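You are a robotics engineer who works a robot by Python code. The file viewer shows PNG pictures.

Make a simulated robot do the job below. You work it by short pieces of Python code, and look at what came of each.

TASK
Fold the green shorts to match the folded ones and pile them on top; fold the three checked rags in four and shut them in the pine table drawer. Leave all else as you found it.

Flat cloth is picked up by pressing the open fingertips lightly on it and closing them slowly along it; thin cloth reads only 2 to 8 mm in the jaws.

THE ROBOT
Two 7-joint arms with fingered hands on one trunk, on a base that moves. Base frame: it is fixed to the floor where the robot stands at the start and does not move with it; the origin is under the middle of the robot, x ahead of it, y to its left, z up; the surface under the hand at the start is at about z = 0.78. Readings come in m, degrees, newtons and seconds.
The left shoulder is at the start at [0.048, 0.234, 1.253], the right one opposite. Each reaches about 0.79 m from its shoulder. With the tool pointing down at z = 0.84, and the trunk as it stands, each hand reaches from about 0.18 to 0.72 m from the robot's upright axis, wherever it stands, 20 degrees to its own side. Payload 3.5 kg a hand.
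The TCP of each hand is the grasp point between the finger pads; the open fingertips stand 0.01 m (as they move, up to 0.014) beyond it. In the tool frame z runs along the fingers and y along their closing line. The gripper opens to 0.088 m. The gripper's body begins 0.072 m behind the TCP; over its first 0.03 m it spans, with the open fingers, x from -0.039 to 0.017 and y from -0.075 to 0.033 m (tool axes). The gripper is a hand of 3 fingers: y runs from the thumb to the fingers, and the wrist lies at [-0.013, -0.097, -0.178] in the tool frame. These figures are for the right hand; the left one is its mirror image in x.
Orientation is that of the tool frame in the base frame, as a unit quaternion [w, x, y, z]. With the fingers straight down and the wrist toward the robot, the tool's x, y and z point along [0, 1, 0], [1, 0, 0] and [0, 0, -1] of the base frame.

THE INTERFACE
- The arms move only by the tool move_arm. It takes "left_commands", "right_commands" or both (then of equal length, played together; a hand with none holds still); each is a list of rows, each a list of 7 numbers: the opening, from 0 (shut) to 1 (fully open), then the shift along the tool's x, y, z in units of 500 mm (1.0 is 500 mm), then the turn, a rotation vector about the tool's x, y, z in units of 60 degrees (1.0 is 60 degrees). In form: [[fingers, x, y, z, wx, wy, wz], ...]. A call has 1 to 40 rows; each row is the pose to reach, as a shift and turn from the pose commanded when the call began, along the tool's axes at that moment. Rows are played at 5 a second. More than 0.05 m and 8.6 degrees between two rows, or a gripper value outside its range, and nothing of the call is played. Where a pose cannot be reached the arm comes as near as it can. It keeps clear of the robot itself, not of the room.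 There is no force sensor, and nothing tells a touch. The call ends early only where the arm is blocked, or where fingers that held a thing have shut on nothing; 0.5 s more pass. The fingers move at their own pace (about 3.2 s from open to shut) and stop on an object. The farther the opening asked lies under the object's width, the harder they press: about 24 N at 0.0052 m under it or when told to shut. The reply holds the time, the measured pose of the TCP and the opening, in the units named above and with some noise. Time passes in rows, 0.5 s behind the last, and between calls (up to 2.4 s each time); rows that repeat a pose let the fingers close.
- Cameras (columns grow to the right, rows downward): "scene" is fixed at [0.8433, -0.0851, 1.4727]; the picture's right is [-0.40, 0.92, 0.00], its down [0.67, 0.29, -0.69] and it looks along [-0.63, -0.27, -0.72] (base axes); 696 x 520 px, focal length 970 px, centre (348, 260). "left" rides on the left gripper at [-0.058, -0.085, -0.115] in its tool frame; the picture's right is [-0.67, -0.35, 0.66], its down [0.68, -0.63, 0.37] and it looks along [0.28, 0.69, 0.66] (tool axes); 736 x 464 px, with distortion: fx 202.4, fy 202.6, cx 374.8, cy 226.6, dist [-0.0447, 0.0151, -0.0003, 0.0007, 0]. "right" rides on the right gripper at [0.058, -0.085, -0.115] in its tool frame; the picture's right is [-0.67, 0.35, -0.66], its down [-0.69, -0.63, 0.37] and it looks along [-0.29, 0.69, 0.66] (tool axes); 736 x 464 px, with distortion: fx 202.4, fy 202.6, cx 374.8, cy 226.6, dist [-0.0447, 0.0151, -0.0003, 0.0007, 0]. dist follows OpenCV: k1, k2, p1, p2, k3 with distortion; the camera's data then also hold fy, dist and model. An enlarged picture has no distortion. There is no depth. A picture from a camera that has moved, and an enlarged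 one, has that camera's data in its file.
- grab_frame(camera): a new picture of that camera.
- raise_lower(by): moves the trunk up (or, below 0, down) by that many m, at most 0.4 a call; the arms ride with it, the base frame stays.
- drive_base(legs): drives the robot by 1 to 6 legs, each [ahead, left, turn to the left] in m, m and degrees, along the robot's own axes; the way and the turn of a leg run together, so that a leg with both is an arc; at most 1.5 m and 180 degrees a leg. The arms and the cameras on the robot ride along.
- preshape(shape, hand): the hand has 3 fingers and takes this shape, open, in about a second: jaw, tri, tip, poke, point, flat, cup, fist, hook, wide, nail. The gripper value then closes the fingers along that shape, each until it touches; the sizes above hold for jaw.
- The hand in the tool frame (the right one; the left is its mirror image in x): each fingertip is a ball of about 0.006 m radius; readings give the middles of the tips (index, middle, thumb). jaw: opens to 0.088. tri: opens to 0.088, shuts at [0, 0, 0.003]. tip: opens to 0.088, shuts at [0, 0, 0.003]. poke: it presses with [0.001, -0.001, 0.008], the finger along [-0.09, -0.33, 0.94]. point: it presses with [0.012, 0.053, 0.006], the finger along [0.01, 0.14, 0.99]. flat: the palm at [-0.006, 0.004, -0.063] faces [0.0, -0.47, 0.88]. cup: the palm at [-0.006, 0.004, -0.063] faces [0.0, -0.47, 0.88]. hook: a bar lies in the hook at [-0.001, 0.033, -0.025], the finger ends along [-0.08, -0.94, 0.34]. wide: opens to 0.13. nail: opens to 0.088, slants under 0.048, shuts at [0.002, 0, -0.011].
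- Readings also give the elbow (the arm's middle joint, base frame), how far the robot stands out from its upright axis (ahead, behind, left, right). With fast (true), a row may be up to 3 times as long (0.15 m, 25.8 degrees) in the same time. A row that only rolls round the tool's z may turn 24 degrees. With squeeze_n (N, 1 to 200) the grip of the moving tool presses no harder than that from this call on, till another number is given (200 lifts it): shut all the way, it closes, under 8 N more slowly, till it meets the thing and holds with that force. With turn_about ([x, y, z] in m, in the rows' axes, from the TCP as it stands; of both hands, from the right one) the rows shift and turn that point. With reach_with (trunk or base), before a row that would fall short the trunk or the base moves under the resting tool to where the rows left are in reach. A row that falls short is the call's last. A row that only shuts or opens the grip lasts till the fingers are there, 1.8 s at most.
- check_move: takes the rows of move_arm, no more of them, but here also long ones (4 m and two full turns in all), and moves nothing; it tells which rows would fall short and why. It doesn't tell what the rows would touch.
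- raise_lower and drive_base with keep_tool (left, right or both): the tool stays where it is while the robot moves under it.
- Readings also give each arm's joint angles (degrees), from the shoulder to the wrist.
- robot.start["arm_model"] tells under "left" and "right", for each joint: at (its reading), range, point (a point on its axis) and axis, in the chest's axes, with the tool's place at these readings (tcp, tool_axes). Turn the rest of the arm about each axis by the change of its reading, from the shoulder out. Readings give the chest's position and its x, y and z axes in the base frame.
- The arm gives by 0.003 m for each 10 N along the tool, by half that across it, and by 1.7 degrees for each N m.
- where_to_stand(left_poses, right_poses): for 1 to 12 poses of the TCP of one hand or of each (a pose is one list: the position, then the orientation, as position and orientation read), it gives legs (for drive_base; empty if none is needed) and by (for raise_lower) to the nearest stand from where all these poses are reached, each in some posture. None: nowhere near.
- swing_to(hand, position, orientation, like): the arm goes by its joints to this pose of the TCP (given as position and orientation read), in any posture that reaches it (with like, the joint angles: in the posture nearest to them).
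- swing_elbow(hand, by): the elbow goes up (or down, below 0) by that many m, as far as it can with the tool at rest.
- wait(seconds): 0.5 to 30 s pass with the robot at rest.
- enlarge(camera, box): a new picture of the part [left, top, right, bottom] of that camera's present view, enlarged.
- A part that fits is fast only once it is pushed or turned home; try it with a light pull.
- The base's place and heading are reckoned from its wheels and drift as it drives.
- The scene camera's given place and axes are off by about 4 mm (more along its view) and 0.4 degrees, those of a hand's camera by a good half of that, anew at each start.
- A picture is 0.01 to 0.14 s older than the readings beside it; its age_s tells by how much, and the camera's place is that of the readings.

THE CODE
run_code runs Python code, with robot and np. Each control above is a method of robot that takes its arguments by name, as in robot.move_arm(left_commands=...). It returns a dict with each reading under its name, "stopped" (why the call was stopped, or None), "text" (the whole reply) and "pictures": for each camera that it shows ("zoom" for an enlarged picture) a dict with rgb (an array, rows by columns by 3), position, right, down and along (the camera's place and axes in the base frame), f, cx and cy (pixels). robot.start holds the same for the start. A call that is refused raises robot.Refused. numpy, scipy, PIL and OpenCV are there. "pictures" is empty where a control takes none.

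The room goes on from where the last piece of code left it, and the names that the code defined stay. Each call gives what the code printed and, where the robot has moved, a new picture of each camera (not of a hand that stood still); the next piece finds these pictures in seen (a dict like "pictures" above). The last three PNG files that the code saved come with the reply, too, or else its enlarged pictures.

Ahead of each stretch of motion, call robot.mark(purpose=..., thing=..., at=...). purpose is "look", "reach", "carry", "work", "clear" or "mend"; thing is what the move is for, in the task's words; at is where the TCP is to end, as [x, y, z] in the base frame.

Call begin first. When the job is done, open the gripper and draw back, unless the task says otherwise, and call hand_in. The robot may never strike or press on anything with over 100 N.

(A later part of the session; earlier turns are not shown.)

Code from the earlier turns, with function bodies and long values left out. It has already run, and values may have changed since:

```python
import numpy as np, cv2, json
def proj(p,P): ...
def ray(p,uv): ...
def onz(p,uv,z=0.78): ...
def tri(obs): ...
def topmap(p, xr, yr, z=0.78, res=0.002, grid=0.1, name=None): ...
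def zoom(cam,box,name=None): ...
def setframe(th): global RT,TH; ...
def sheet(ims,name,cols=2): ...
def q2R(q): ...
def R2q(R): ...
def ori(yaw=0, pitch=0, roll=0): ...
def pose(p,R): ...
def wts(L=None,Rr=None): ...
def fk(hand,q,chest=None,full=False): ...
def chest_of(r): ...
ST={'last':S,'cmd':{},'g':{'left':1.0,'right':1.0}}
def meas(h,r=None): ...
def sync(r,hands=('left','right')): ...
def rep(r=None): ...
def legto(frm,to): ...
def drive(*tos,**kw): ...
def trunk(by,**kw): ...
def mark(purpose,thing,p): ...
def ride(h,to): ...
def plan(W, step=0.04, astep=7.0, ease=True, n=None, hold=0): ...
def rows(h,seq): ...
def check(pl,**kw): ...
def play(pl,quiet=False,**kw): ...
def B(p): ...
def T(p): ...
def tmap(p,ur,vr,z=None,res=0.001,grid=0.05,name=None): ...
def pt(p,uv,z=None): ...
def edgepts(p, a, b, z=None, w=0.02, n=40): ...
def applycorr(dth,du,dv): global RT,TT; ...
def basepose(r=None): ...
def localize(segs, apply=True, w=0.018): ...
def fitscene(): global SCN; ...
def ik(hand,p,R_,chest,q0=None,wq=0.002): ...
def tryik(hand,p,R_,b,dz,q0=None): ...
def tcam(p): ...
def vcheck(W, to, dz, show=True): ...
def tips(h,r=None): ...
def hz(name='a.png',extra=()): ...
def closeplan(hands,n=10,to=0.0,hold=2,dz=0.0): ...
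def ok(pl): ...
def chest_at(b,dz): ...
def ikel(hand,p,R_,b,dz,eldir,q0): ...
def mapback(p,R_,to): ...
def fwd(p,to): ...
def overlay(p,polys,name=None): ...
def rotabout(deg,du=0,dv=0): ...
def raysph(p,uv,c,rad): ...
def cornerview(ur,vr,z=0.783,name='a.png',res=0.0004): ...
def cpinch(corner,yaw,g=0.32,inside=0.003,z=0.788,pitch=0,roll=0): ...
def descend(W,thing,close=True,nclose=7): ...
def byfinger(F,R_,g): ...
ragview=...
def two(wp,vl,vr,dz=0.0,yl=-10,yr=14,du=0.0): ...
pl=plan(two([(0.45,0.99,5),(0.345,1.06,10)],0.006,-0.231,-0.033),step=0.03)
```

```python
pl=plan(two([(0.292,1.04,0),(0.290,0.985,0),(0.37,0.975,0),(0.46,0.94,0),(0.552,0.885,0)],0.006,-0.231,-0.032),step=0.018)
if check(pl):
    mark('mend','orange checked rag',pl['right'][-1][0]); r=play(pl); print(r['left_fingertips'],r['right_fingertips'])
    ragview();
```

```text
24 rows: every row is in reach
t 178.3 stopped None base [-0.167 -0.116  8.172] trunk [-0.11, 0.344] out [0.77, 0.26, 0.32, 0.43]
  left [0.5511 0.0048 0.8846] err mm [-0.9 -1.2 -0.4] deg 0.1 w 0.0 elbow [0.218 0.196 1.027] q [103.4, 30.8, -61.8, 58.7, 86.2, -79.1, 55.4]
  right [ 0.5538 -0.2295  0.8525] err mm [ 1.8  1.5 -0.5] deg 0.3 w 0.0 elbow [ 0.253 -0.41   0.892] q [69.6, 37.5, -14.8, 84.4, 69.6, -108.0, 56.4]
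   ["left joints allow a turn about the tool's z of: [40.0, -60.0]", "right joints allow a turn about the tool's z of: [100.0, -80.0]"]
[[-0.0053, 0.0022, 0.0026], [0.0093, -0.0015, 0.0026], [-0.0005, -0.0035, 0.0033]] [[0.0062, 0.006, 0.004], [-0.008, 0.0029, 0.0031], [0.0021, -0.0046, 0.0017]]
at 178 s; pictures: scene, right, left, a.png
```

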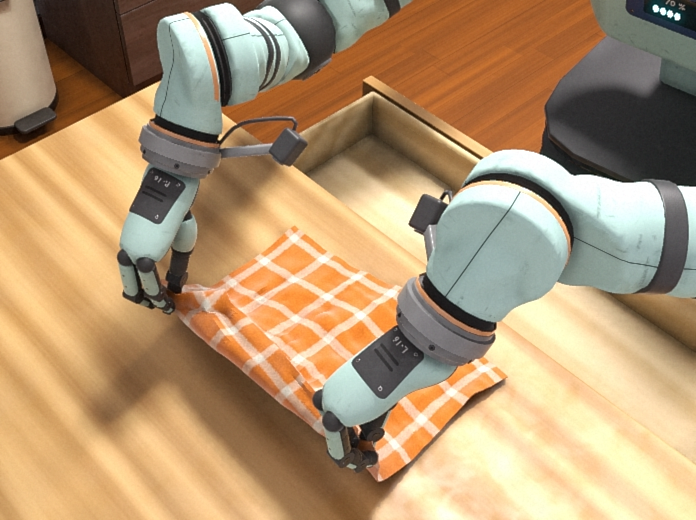

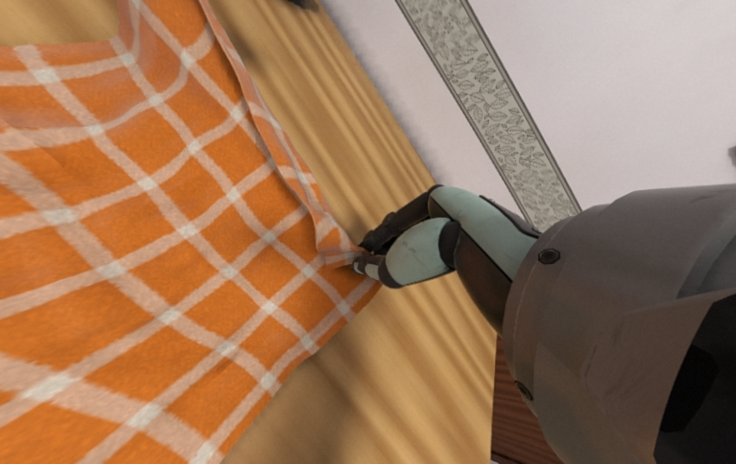

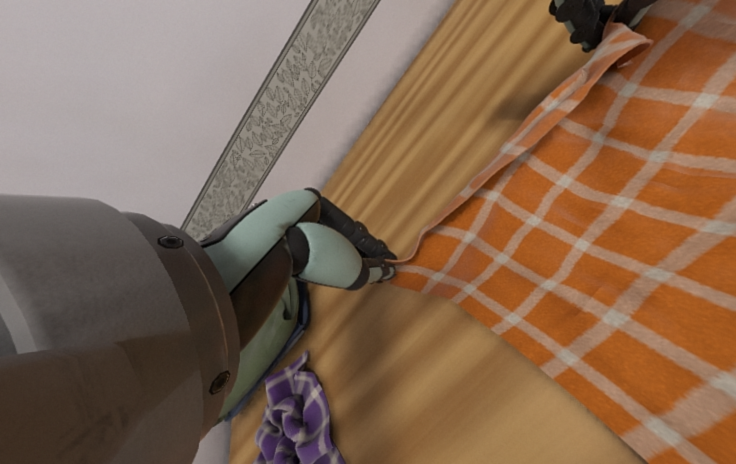

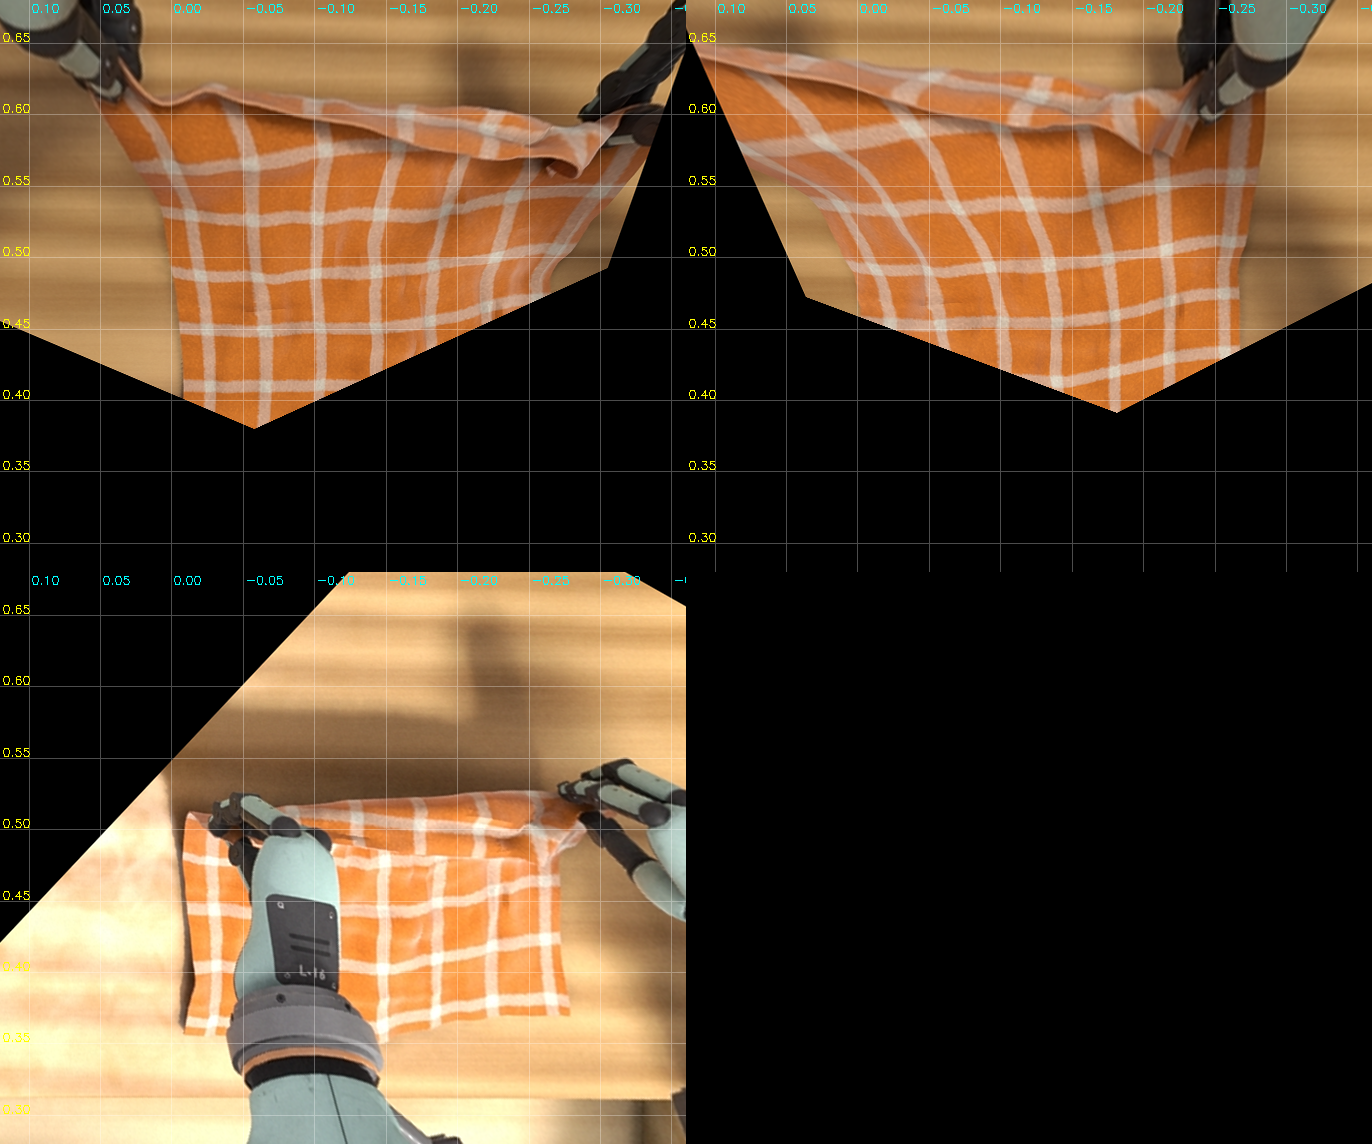

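```python
pl=plan({'left':[((0.465,-0.008,0.875),ori(-10,12)),((0.388,-0.019,0.828),ori(-10,26)),((0.383,-0.020,0.798),ori(-10,32))],
         'right':[((0.485,-0.241,0.858),ori(16,2)),((0.420,-0.251,0.828),ori(20,4)),((0.425,-0.252,0.795),ori(22,6))]},step=0.016)
if check(pl):
    mark('work','orange checked rag',pl['right'][-1][0]); r=play(pl); print(r['left_fingertips'],r['right_fingertips'])
    k1=tcam(zoom('right',[150,60,420,380])); k2=tcam(zoom('left',[350,60,640,360])); k3=tcam(zoom('scene',[220,170,560,490]))
    sheet([k1['rgb'],k2['rgb'],k3['rgb']],'a.png')
```

```text
15 rows: every row is in reach
t 181.8 stopped None base [-0.167 -0.116  8.172] trunk [-0.11, 0.344] out [0.6, 0.26, 0.43, 0.49]
  left [ 0.3809 -0.02    0.7981] err mm [-2.1 -0.   0.1] deg 0.4 w 0.0 elbow [0.146 0.304 0.912] q [74.8, 45.9, -70.9, 123.4, 24.8, -88.6, 109.5]
  right [ 0.4258 -0.2509  0.7949] err mm [ 0.8  1.1 -0.1] deg 0.3 w 0.0 elbow [ 0.154 -0.486  0.814] q [41.5, 42.3, -9.0, 119.8, 68.5, -104.2, 57.3]
   ["left joints allow a turn about the tool's z of: [190.0, -90.0]", "right joints allow a turn about the tool's z of: [100.0, -280.0]"]
[[-0.0052, 0.0017, 0.0026], [0.0094, -0.0028, 0.0024], [-0.0005, -0.0035, 0.0033]] [[0.0062, 0.006, 0.004], [-0.008, 0.0029, 0.0031], [0.0021, -0.0046, 0.0017]]
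at 182 s; pictures: scene, right, left, a.png
```

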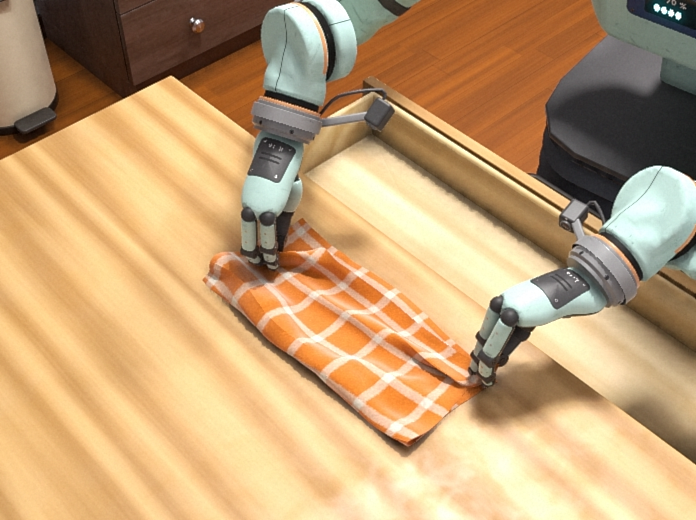

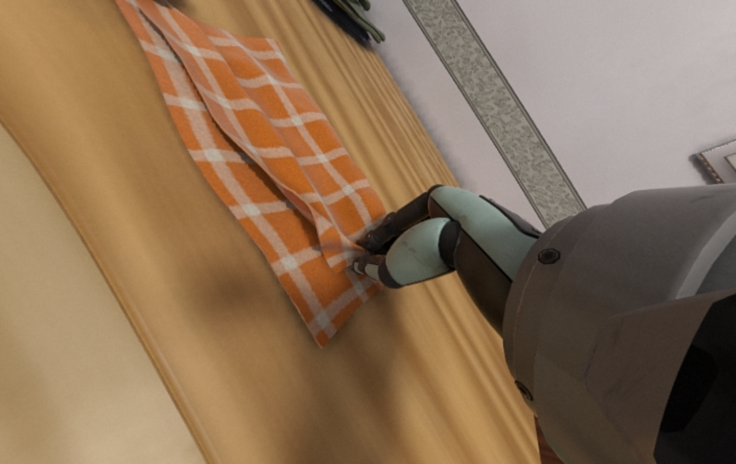

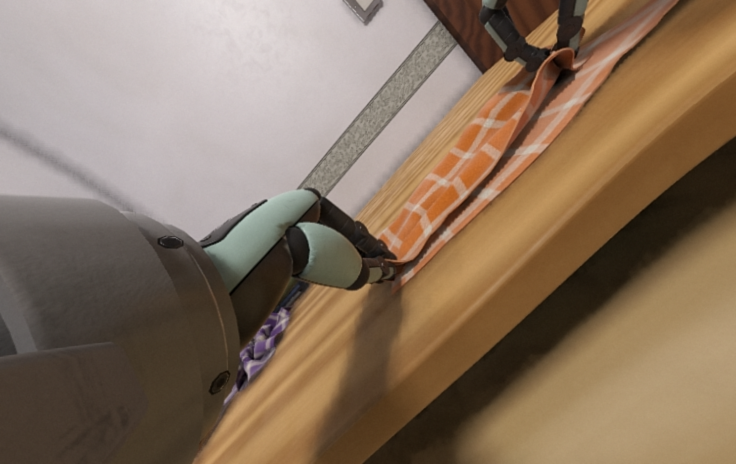

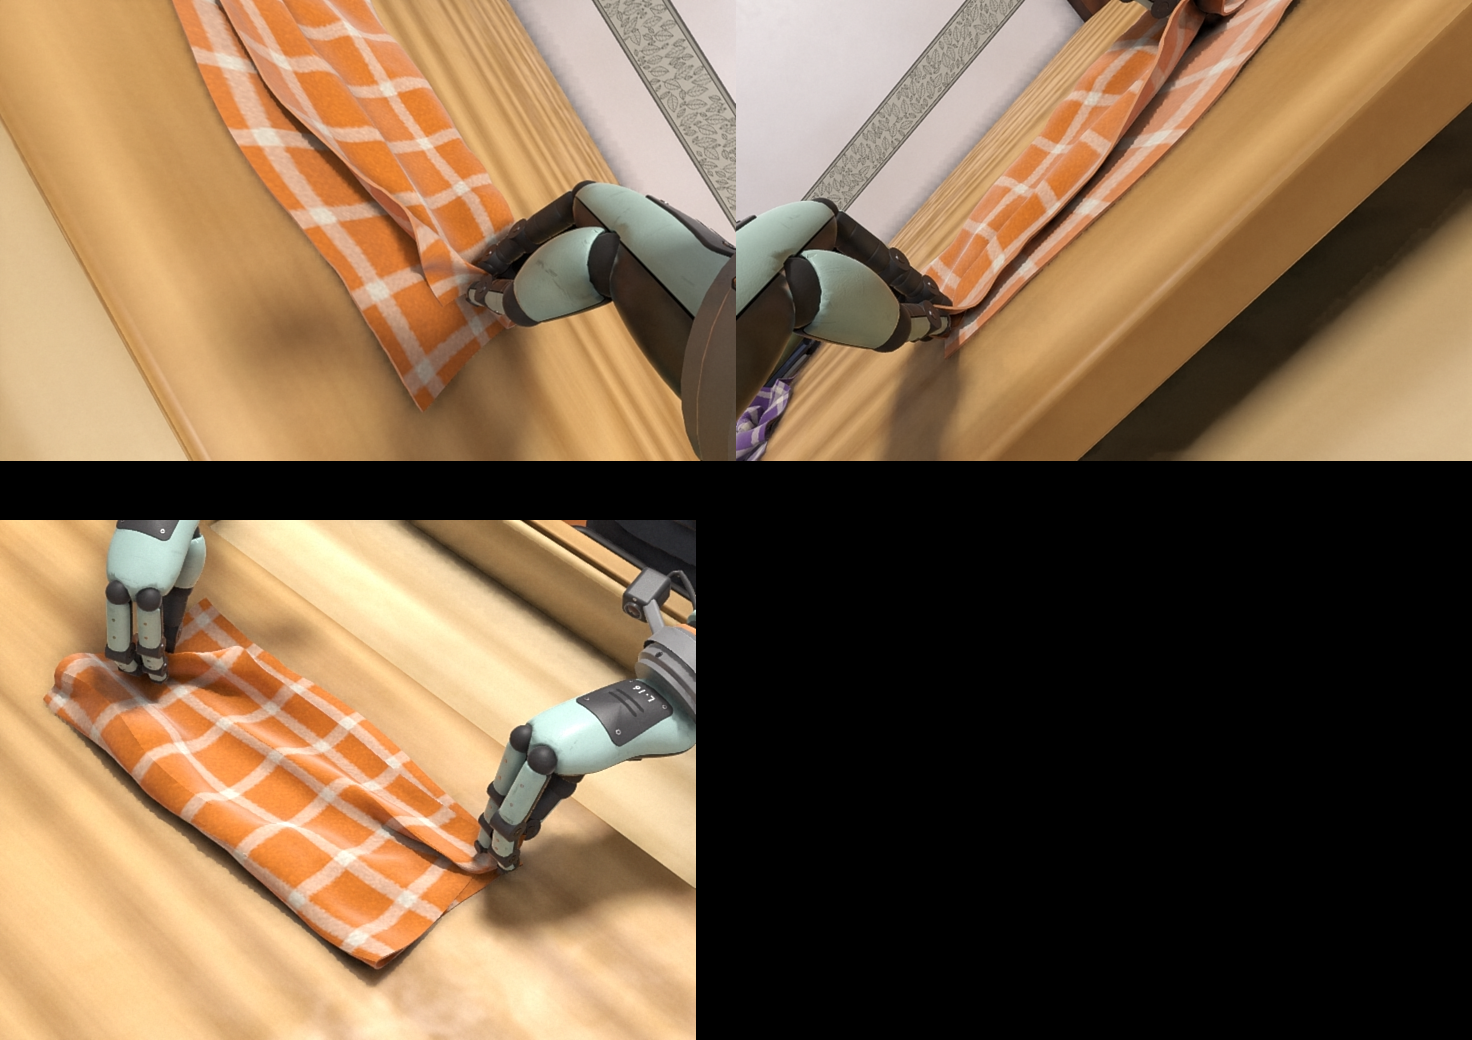

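```python
pl=plan({'left':[((0.375,-0.019,0.797),None,0.0)],'right':[((0.412,-0.252,0.795),None,0.0)]},step=0.006,ease=False)
for h,d in (('left',(-0.004,0,0.005)),('right',(-0.004,0,0.002))):
    p_,R_,g_=pl[h][-1]
    pl[h]+= [(p_+np.array(d)*k/4,R_,g) for k,g in ((1,0.15),(2,0.25),(3,0.35),(4,0.45),(4,0.45))]
mark('work','orange checked rag',pl['right'][-1][0]); r=play(pl)
pl=plan({'left':[((0.345,-0.008,0.825),ori(-10,28),0.5),((0.33,0.06,0.91),ori(-25,10),0.6)],'right':[((0.404,-0.254,0.83),ori(22,6),0.5),((0.37,-0.23,0.92),ori(45,2),0.7)]},step=[0.015,0.03])
if check(pl):
    mark('clear','orange checked rag',pl['right'][-1][0]); r=play(pl); ragview(ur=(0.28,0.58),vr=(-0.34,0.06),res=0.0006,z=0.784)
```

```text
t 184.0 stopped None base [-0.167 -0.116  8.172] trunk [-0.11, 0.344] out [0.61, 0.26, 0.43, 0.49]
  left [ 0.3694 -0.0195  0.802 ] err mm [-1.6 -0.5  0. ] deg 0.4 w 0.0367 elbow [0.145 0.307 0.912] q [74.7, 46.5, -71.0, 126.1, 25.9, -91.4, 110.8]
  right [ 0.41   -0.2515  0.7961] err mm [ 2.   0.5 -0.9] deg 0.4 w 0.0379 elbow [ 0.147 -0.489  0.809] q [39.7, 42.2, -8.3, 123.5, 69.3, -106.7, 59.6]
   ["left joints allow a turn about the tool's z of: [190.0, -90.0]", "right joints allow a turn about the tool's z of: [100.0, -290.0]"]
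8 rows: every row is in reach
t 186.1 stopped None base [-0.167 -0.116  8.172] trunk [-0.11, 0.344] out [0.57, 0.26, 0.52, 0.52]
  left [0.3289 0.06   0.9102] err mm [-1.1 -0.   0.2] deg 0.2 w 0.0526 elbow [0.09  0.382 1.053] q [91.6, 74.2, -59.2, 130.7, 82.4, -71.5, 73.3]
  right [ 0.371  -0.2296  0.9191] err mm [ 1.   0.4 -0.9] deg 0.1 w 0.0607 elbow [ 0.209 -0.508  0.908] q [58.7, 55.2, -7.2, 123.6, 109.1, -117.5, 59.3]
   ["left joints allow a turn about the tool's z of: [120.0, -70.0]", "right joints allow a turn about the tool's z of: [80.0, -80.0]"]
at 186 s; pictures: scene, right, left, a.png
```

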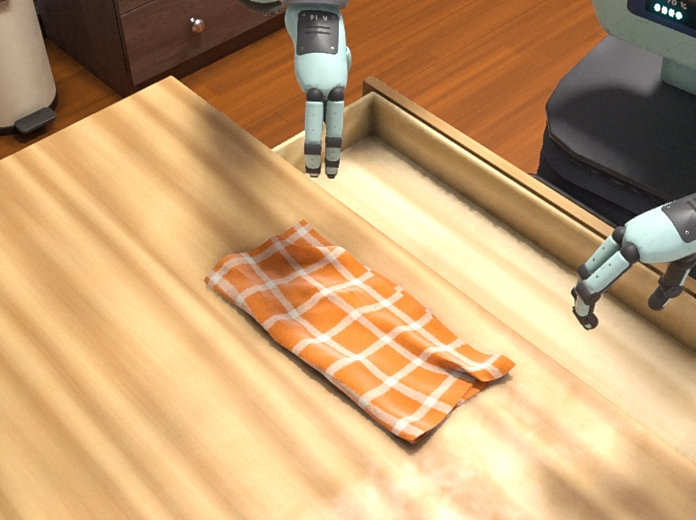

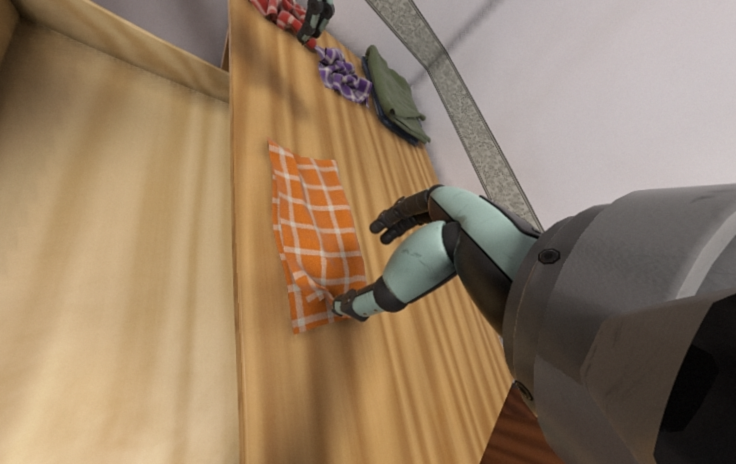

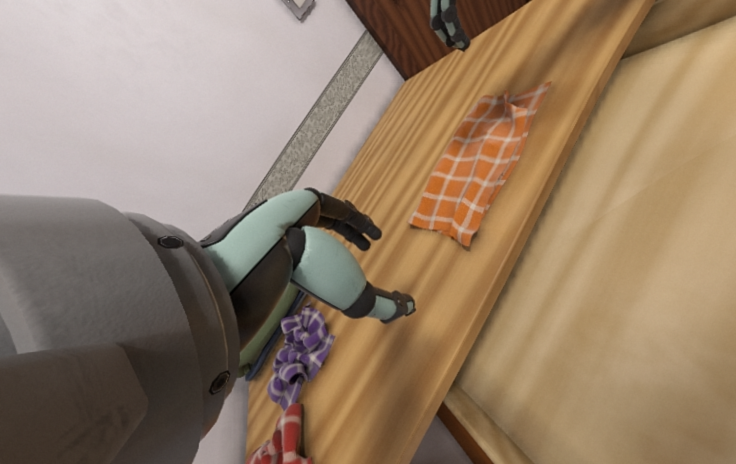

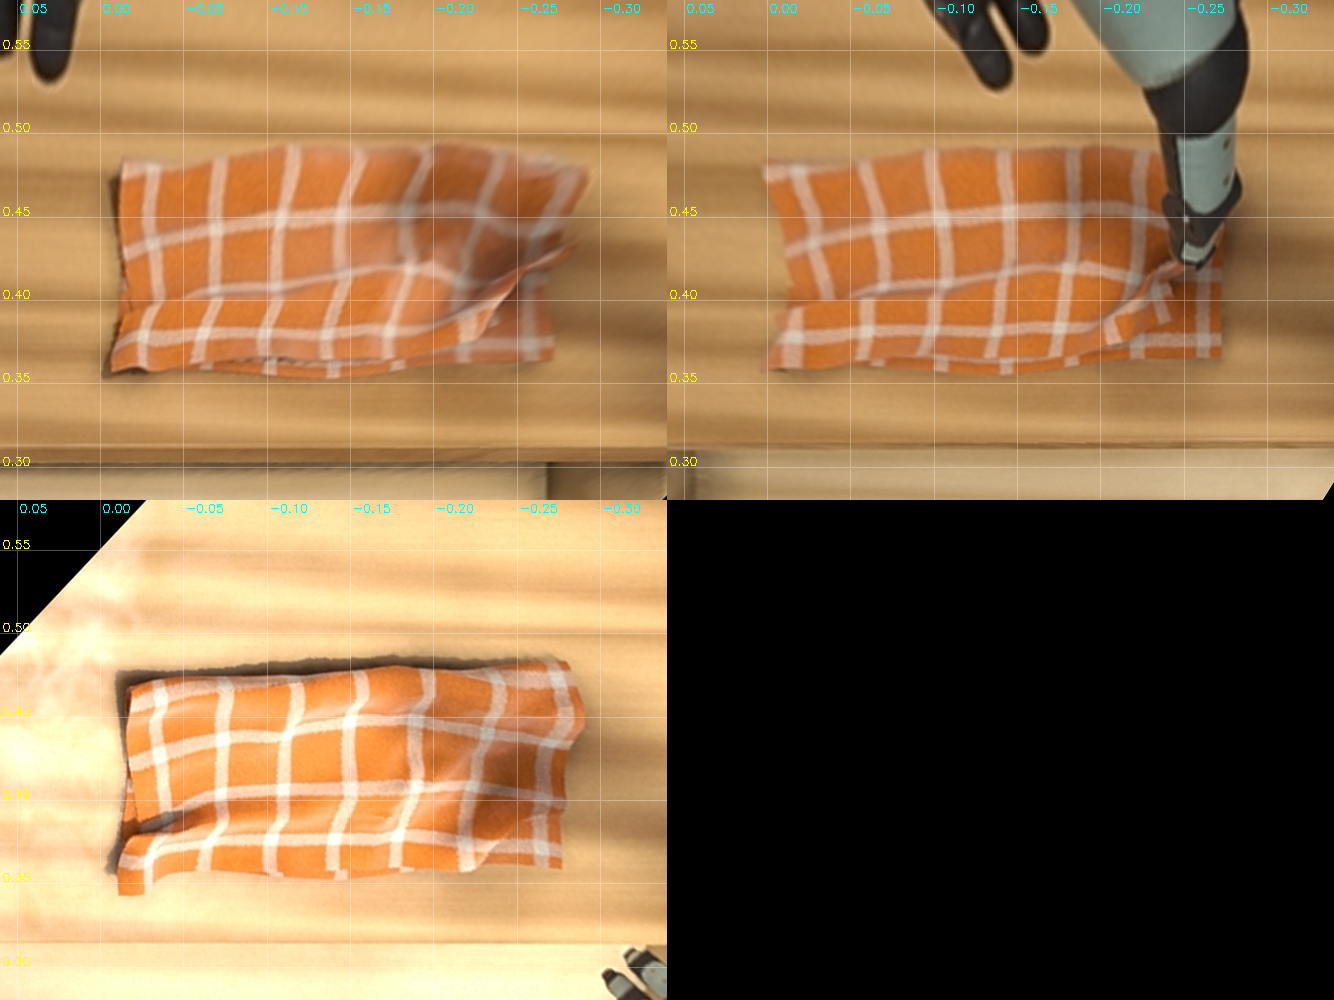

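```python
sheet([zoom('right',[265,240,385,345])['rgb'],zoom('left',[460,70,570,160])['rgb'],zoom('scene',[195,205,365,335])['rgb'],zoom('scene',[400,320,530,450])['rgb']],'a.png')
```

```text
at 186 s; pictures: a.png
```

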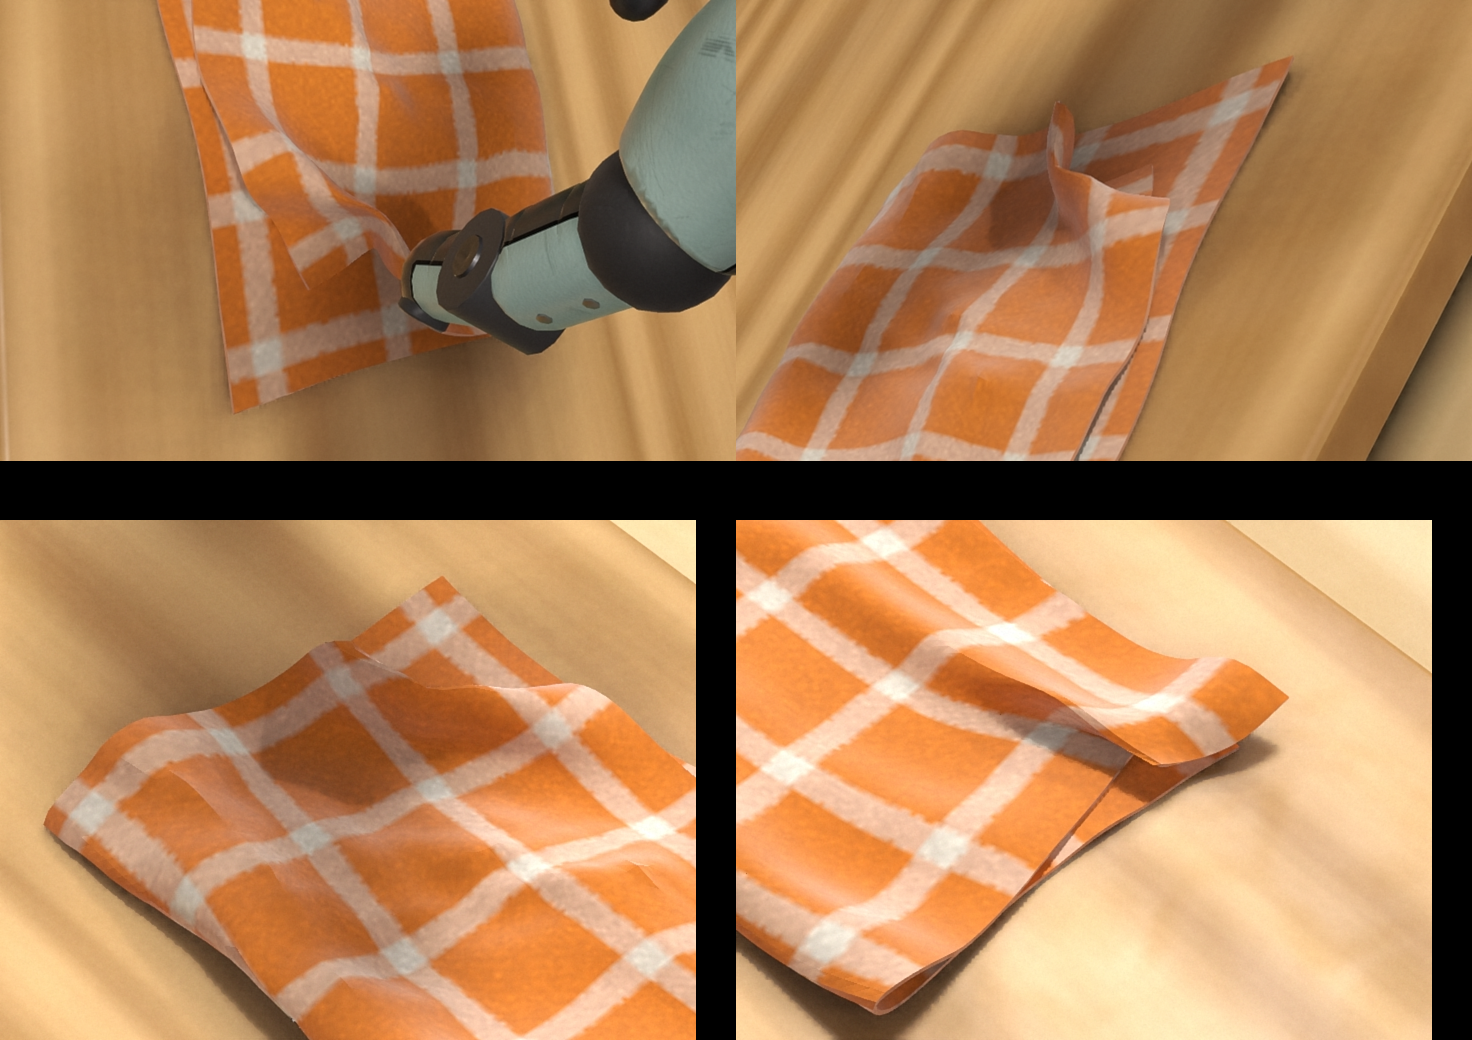

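```python
mark('reach','orange checked rag',(0.423,-0.138,0.79))
r=robot.swing_elbow(hand='right',by=0.11); ST['last']=r; rep(r)
RR=ori(90,0.8)
pl=plan({'right':[((0.42,-0.145,0.85),ori(84,0.8),0.9),((0.422,-0.138,0.808),RR,0.9),((0.422,-0.138,0.7865),RR,0.9)]},step=[0.03,0.02,0.009])
if check(pl):
    r=play(pl); print(r['right_fingertips'],tips('right').round(4))
```

```text
t 187.1 stopped None base [-0.167 -0.116  8.172] trunk [-0.11, 0.344] out [0.57, 0.26, 0.52, 0.56]
  left [0.3287 0.06   0.9103] err mm [-1.3  0.   0.3] deg 0.1 w 0.0526 elbow [0.091 0.383 1.053] q [91.7, 74.2, -59.2, 130.8, 82.4, -71.7, 73.5]
  right [ 0.3708 -0.2292  0.9196] err mm [ 0.8  0.8 -0.4] deg 0.2 w 0.0607 elbow [ 0.186 -0.562  1.015] q [70.4, 78.8, -31.3, 124.4, 105.2, -83.5, 50.7]
12 rows: every row is in reach
t 189.8 stopped None base [-0.167 -0.116  8.172] trunk [-0.11, 0.344] out [0.63, 0.26, 0.52, 0.46]
  left [0.3279 0.0605 0.9102] err mm [-2.1  0.5  0.2] deg 0.1 w 0.0526 elbow [0.091 0.383 1.052] q [91.6, 74.1, -59.2, 130.7, 82.3, -71.6, 73.5]
  right [ 0.4225 -0.136   0.7904] err mm [0.5 2.  3.9] deg 0.3 w 0.0787 elbow [ 0.246 -0.447  0.909] q [69.5, 47.1, -37.8, 89.6, 114.0, -87.5, -11.1]
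   ["right joints allow a turn about the tool's z of: [120.0, -80.0]"]
[[0.0047, 0.0448, 0.003], [-0.0106, 0.0455, 0.0031], [-0.0011, -0.0471, 0.002]] [[ 0.4177 -0.0912  0.788 ]
 [ 0.433  -0.0904  0.7879]
 [ 0.4238 -0.1831  0.7878]]
at 190 s; pictures: scene, right
```

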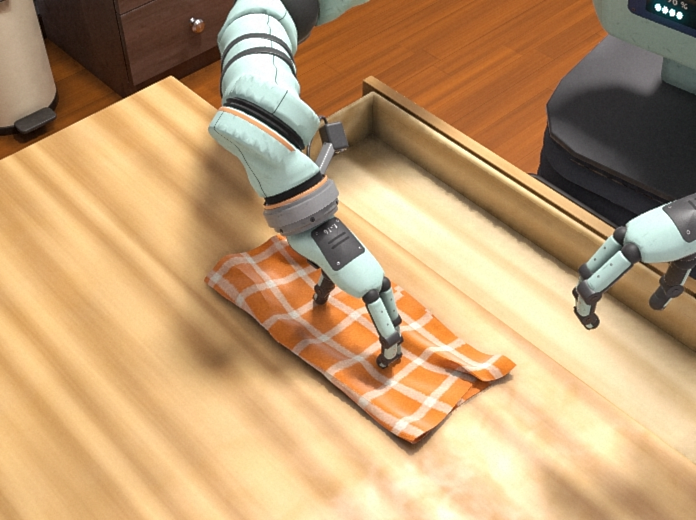

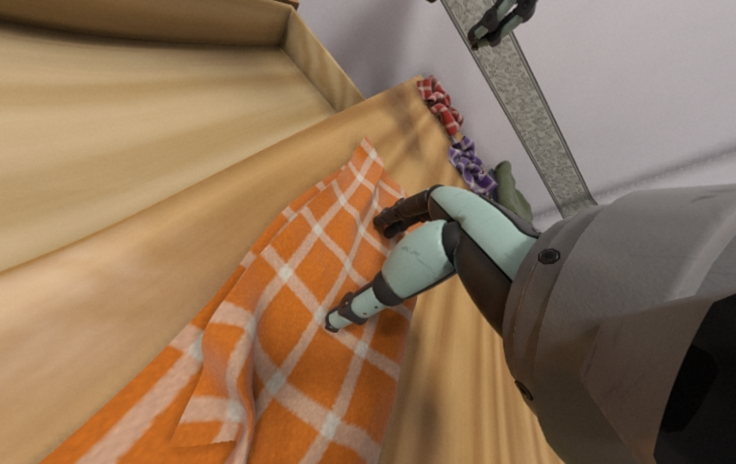

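```python
p_=ST['cmd']['right'][0]+[0,0,0.001]
pl={'right':[(p_,ori(90,0.6),g) for g in np.linspace(0.85,0.45,9)]}
r=play(pl); print(r['right_fingertips'],tips('right').round(4))
sheet([zoom('right',[200,110,440,420])['rgb'],zoom('scene',[200,200,530,460])['rgb'],zoom('left',[400,60,580,260])['rgb']],'a.png')
```

```text
t 193.9 stopped None base [-0.167 -0.116  8.172] trunk [-0.11, 0.344] out [0.63, 0.26, 0.52, 0.46]
  left [0.3284 0.0602 0.9104] err mm [-1.6  0.2  0.4] deg 0.1 w 0.0526 elbow [0.091 0.383 1.053] q [91.8, 74.2, -59.2, 130.8, 82.4, -71.7, 73.6]
  right [ 0.423  -0.136   0.7888] err mm [1.  2.  1.3] deg 0.4 w 0.0235 elbow [ 0.246 -0.447  0.908] q [69.4, 47.1, -37.7, 89.8, 113.9, -87.3, -11.1]
   ["right joints allow a turn about the tool's z of: [120.0, -80.0]"]
[[0.0044, 0.0135, 0.0017], [-0.0087, 0.0154, 0.0012], [0.0011, -0.0028, -0.0029]] [[ 0.4185 -0.1225  0.7873]
 [ 0.4316 -0.1206  0.7879]
 [ 0.4219 -0.1389  0.7917]]
at 194 s; pictures: scene, right, a.png
```

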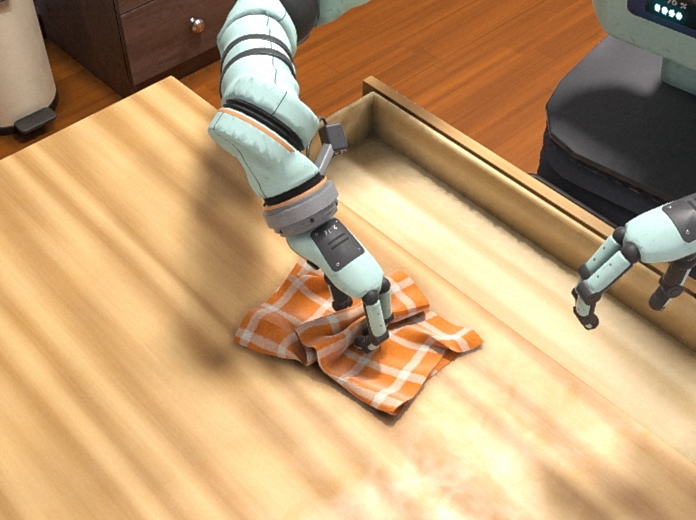

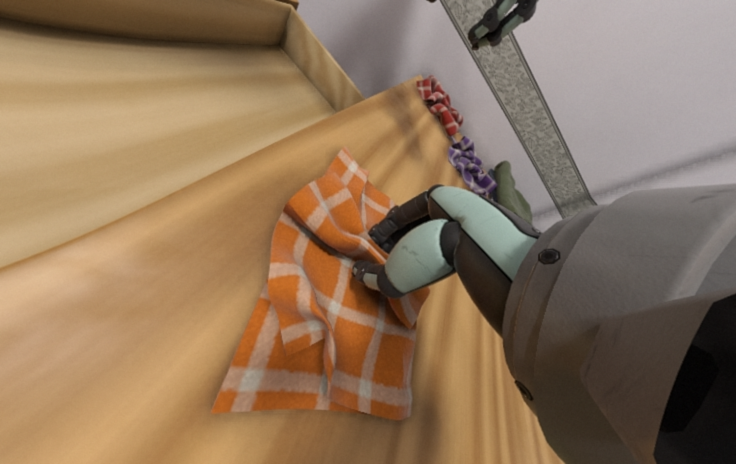

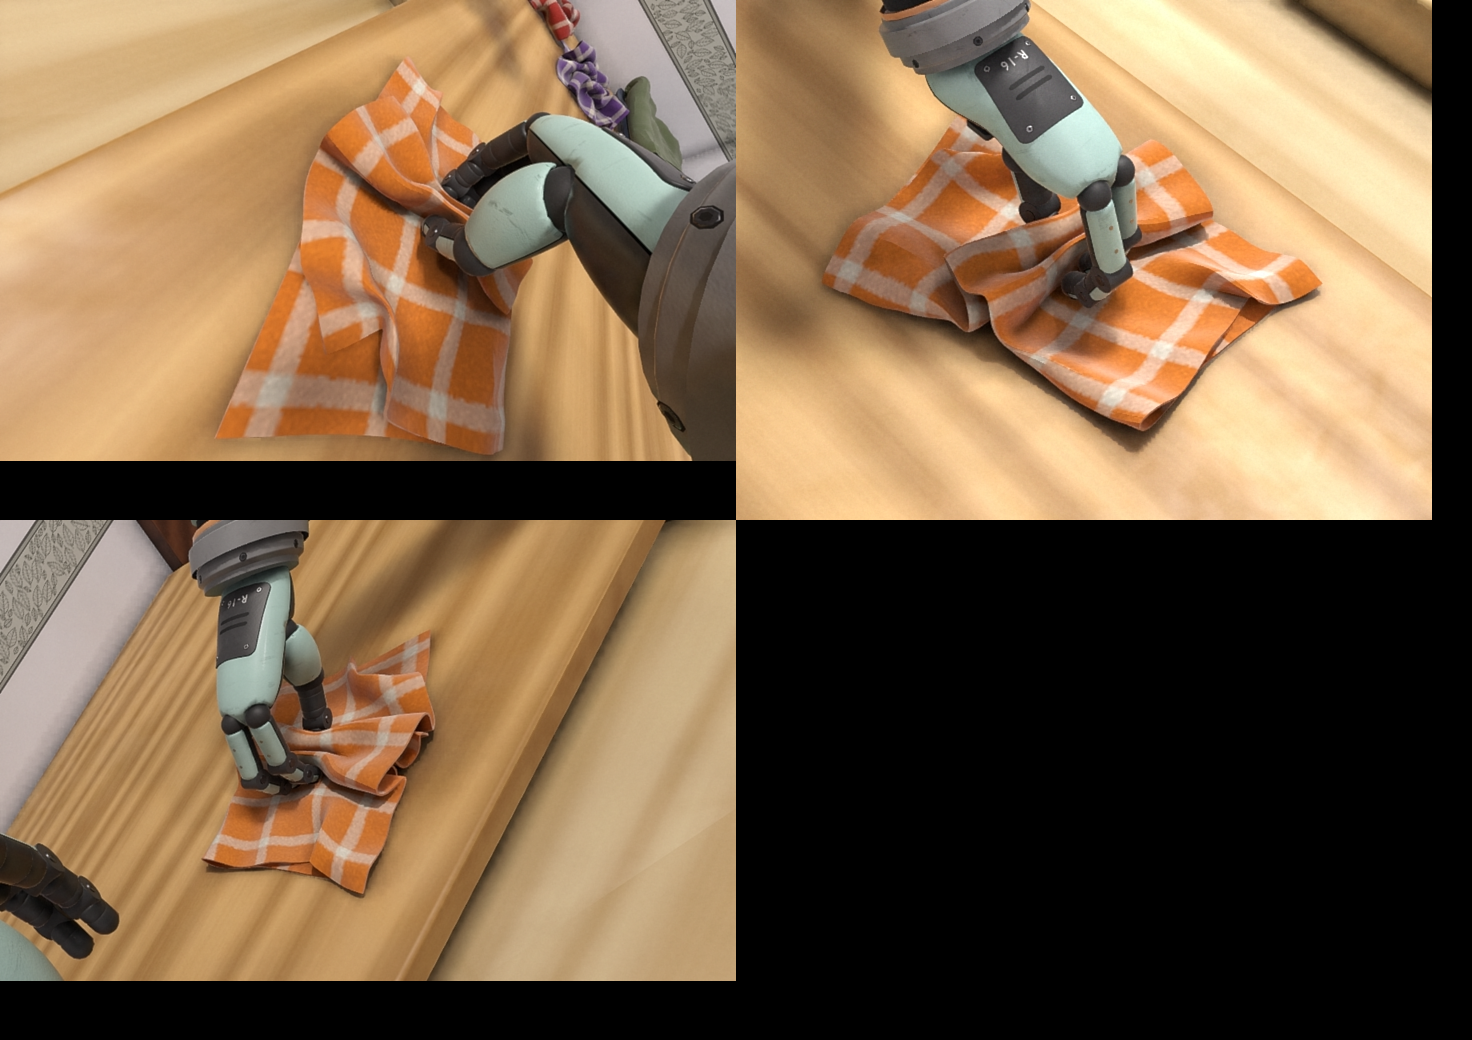

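```python
p_=np.array([0.422,-0.138,0.7875])
pl={'right':[(p_,ori(90,1.0),g) for g in list(np.linspace(0.4,0.96,9))+[0.96]]}
mark('mend','orange checked rag',p_); r=play(pl); print(r['right_fingertips'],tips('right').round(4))
pl=plan({'right':[(p_+[0,0,0.03],ori(90,0.8),0.96),(p_+[0,0,0.035],ori(90,0.8),0.52)]},step=0.012)
r=play(pl); ragview(ur=(0.28,0.58),vr=(-0.34,0.06),res=0.0006,z=0.784);
```

```text
t 202.6 stopped None base [-0.167 -0.116  8.172] trunk [-0.11, 0.344] out [0.63, 0.26, 0.52, 0.46]
  left [0.3281 0.0603 0.9102] err mm [-1.9  0.3  0.2] deg 0.1 w 0.0526 elbow [0.091 0.383 1.052] q [91.7, 74.1, -59.2, 130.7, 82.3, -71.6, 73.5]
  right [ 0.4228 -0.1364  0.7914] err mm [0.8 1.6 3.9] deg 0.4 w 0.0809 elbow [ 0.246 -0.447  0.909] q [69.6, 47.2, -37.7, 89.7, 114.1, -87.5, -11.1]
   ["right joints allow a turn about the tool's z of: [130.0, -80.0]"]
[[0.0045, 0.0383, 0.0045], [-0.0095, 0.0442, 0.0035], [-0.0012, -0.0415, 0.0039]] [[ 0.4182 -0.0981  0.7875]
 [ 0.4322 -0.0922  0.7886]
 [ 0.4242 -0.1779  0.7869]]
t 205.0 stopped None base [-0.167 -0.116  8.172] trunk [-0.11, 0.344] out [0.63, 0.26, 0.52, 0.47]
  left [0.3287 0.0601 0.9101] err mm [-1.3  0.1  0.1] deg 0.1 w 0.0526 elbow [0.09  0.382 1.053] q [91.8, 74.2, -59.1, 130.9, 82.4, -71.7, 73.6]
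  right [ 0.4227 -0.137   0.8222] err mm [ 0.7  1.  -0.3] deg 0.3 w 0.0454 elbow [ 0.252 -0.45   0.927] q [72.8, 49.1, -37.6, 91.0, 117.5, -89.7, -7.8]
   ["right joints allow a turn about the tool's z of: [130.0, -70.0]"]
at 205 s; pictures: scene, right, a.png
```

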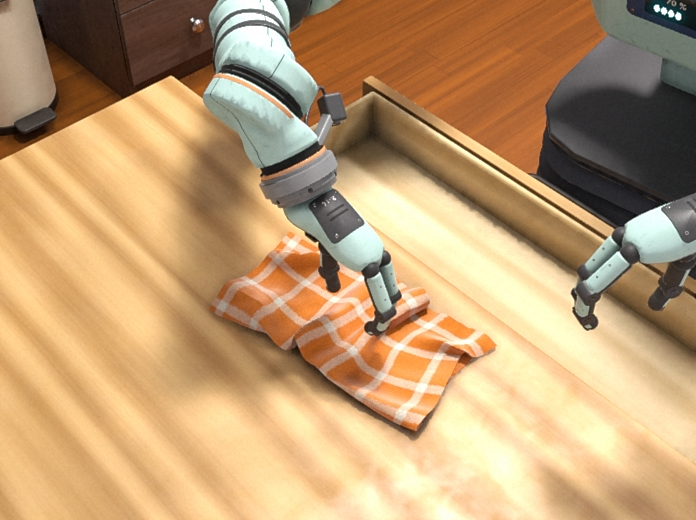

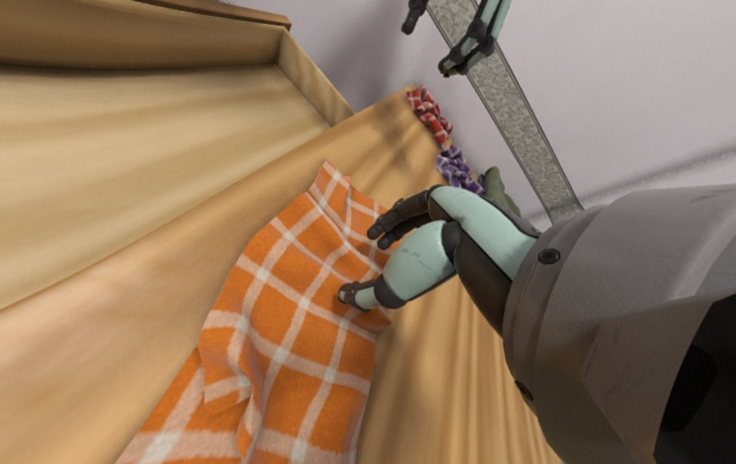

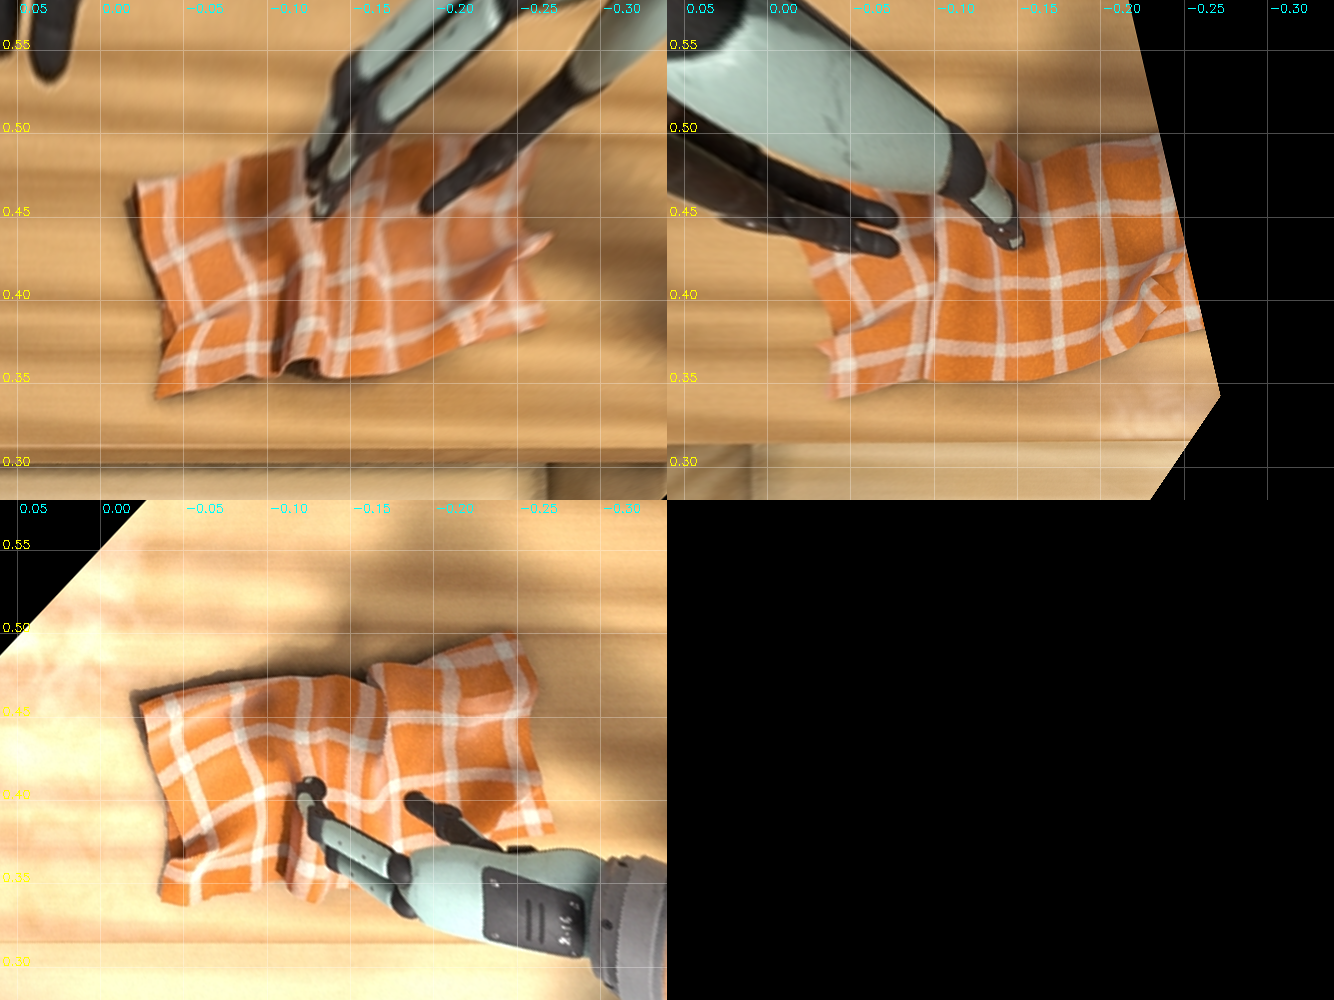

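```python
RL=ori(-30,0); RR=ori(90,0.8)
pl=plan({'left':[((0.395,-0.045,0.83),RL,0.3),((0.402,-0.058,0.803),RL,0.3),((0.402,-0.058,0.7885),RL,0.3)],'right':[((0.442,-0.185,0.822),RR,0.4),((0.443,-0.192,0.803),RR,0.4),((0.443,-0.192,0.7885),RR,0.4)]},step=[0.03,0.018,0.009])
pl2=None
if check(pl):
    mark('mend','orange checked rag',(0.443,-0.192,0.7885)); r=play(pl)
    pl=plan({'left':[((0.416,-0.040,0.7885),RL,0.3)],'right':[((0.437,-0.208,0.7885),RR,0.4)]},step=0.005,ease=False)
    r=play(pl)
    pl=plan({'left':[((0.414,-0.038,0.82),RL,0.3),((0.36,0.08,0.93),ori(-25,8),0.5)],'right':[((0.437,-0.206,0.82),RR,0.4),((0.422,-0.14,0.835),RR,0.55)]},step=[0.015,0.03])
    if check(pl): r=play(pl); ragview(ur=(0.28,0.58),vr=(-0.34,0.06),res=0.0006,z=0.784)
```

```text
10 rows: every row is in reach
t 207.5 stopped None base [-0.167 -0.116  8.172] trunk [-0.11, 0.344] out [0.65, 0.26, 0.37, 0.49]
  left [ 0.4002 -0.0587  0.7907] err mm [-1.8 -0.7  2.2] deg 0.3 w 0.0252 elbow [0.193 0.258 0.979] q [91.7, 40.5, -70.2, 99.9, 75.5, -72.7, 66.4]
  right [ 0.4442 -0.1915  0.791 ] err mm [1.2 0.5 2.5] deg 0.4 w 0.0365 elbow [ 0.236 -0.472  0.915] q [67.4, 51.8, -34.6, 85.6, 120.0, -90.4, -18.5]
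   ["left joints allow a turn about the tool's z of: [120.0, -100.0]", "right joints allow a turn about the tool's z of: [130.0, -70.0]"]
t 209.0 stopped None base [-0.167 -0.116  8.172] trunk [-0.11, 0.344] out [0.64, 0.26, 0.38, 0.5]
  left [ 0.4136 -0.0411  0.7908] err mm [-2.4 -1.1  2.3] deg 0.2 w 0.0259 elbow [0.189 0.267 0.979] q [91.2, 42.1, -69.5, 97.5, 77.2, -70.7, 61.5]
  right [ 0.4381 -0.2064  0.791 ] err mm [1.1 1.6 2.5] deg 0.5 w 0.0358 elbow [ 0.229 -0.485  0.916] q [65.5, 54.1, -33.6, 87.6, 121.2, -90.4, -19.1]
   ["left joints allow a turn about the tool's z of: [110.0, -110.0]", "right joints allow a turn about the tool's z of: [130.0, -70.0]"]
10 rows: every row is in reach
t 211.8 stopped None base [-0.167 -0.116  8.172] trunk [-0.11, 0.344] out [0.63, 0.26, 0.52, 0.47]
  left [0.3583 0.0806 0.9301] err mm [-1.7  0.6  0.1] deg 0.2 w 0.0432 elbow [0.093 0.38  1.059] q [93.5, 73.9, -57.3, 122.0, 91.4, -72.0, 63.2]
  right [ 0.4231 -0.1386  0.8345] err mm [ 1.1  1.4 -0.5] deg 0.3 w 0.0475 elbow [ 0.254 -0.452  0.936] q [74.4, 50.2, -38.0, 91.2, 119.2, -90.1, -7.0]
   ["left joints allow a turn about the tool's z of: [100.0, -130.0]", "right joints allow a turn about the tool's z of: [130.0, -60.0]"]
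at 212 s; pictures: scene, right, left, a.png
```

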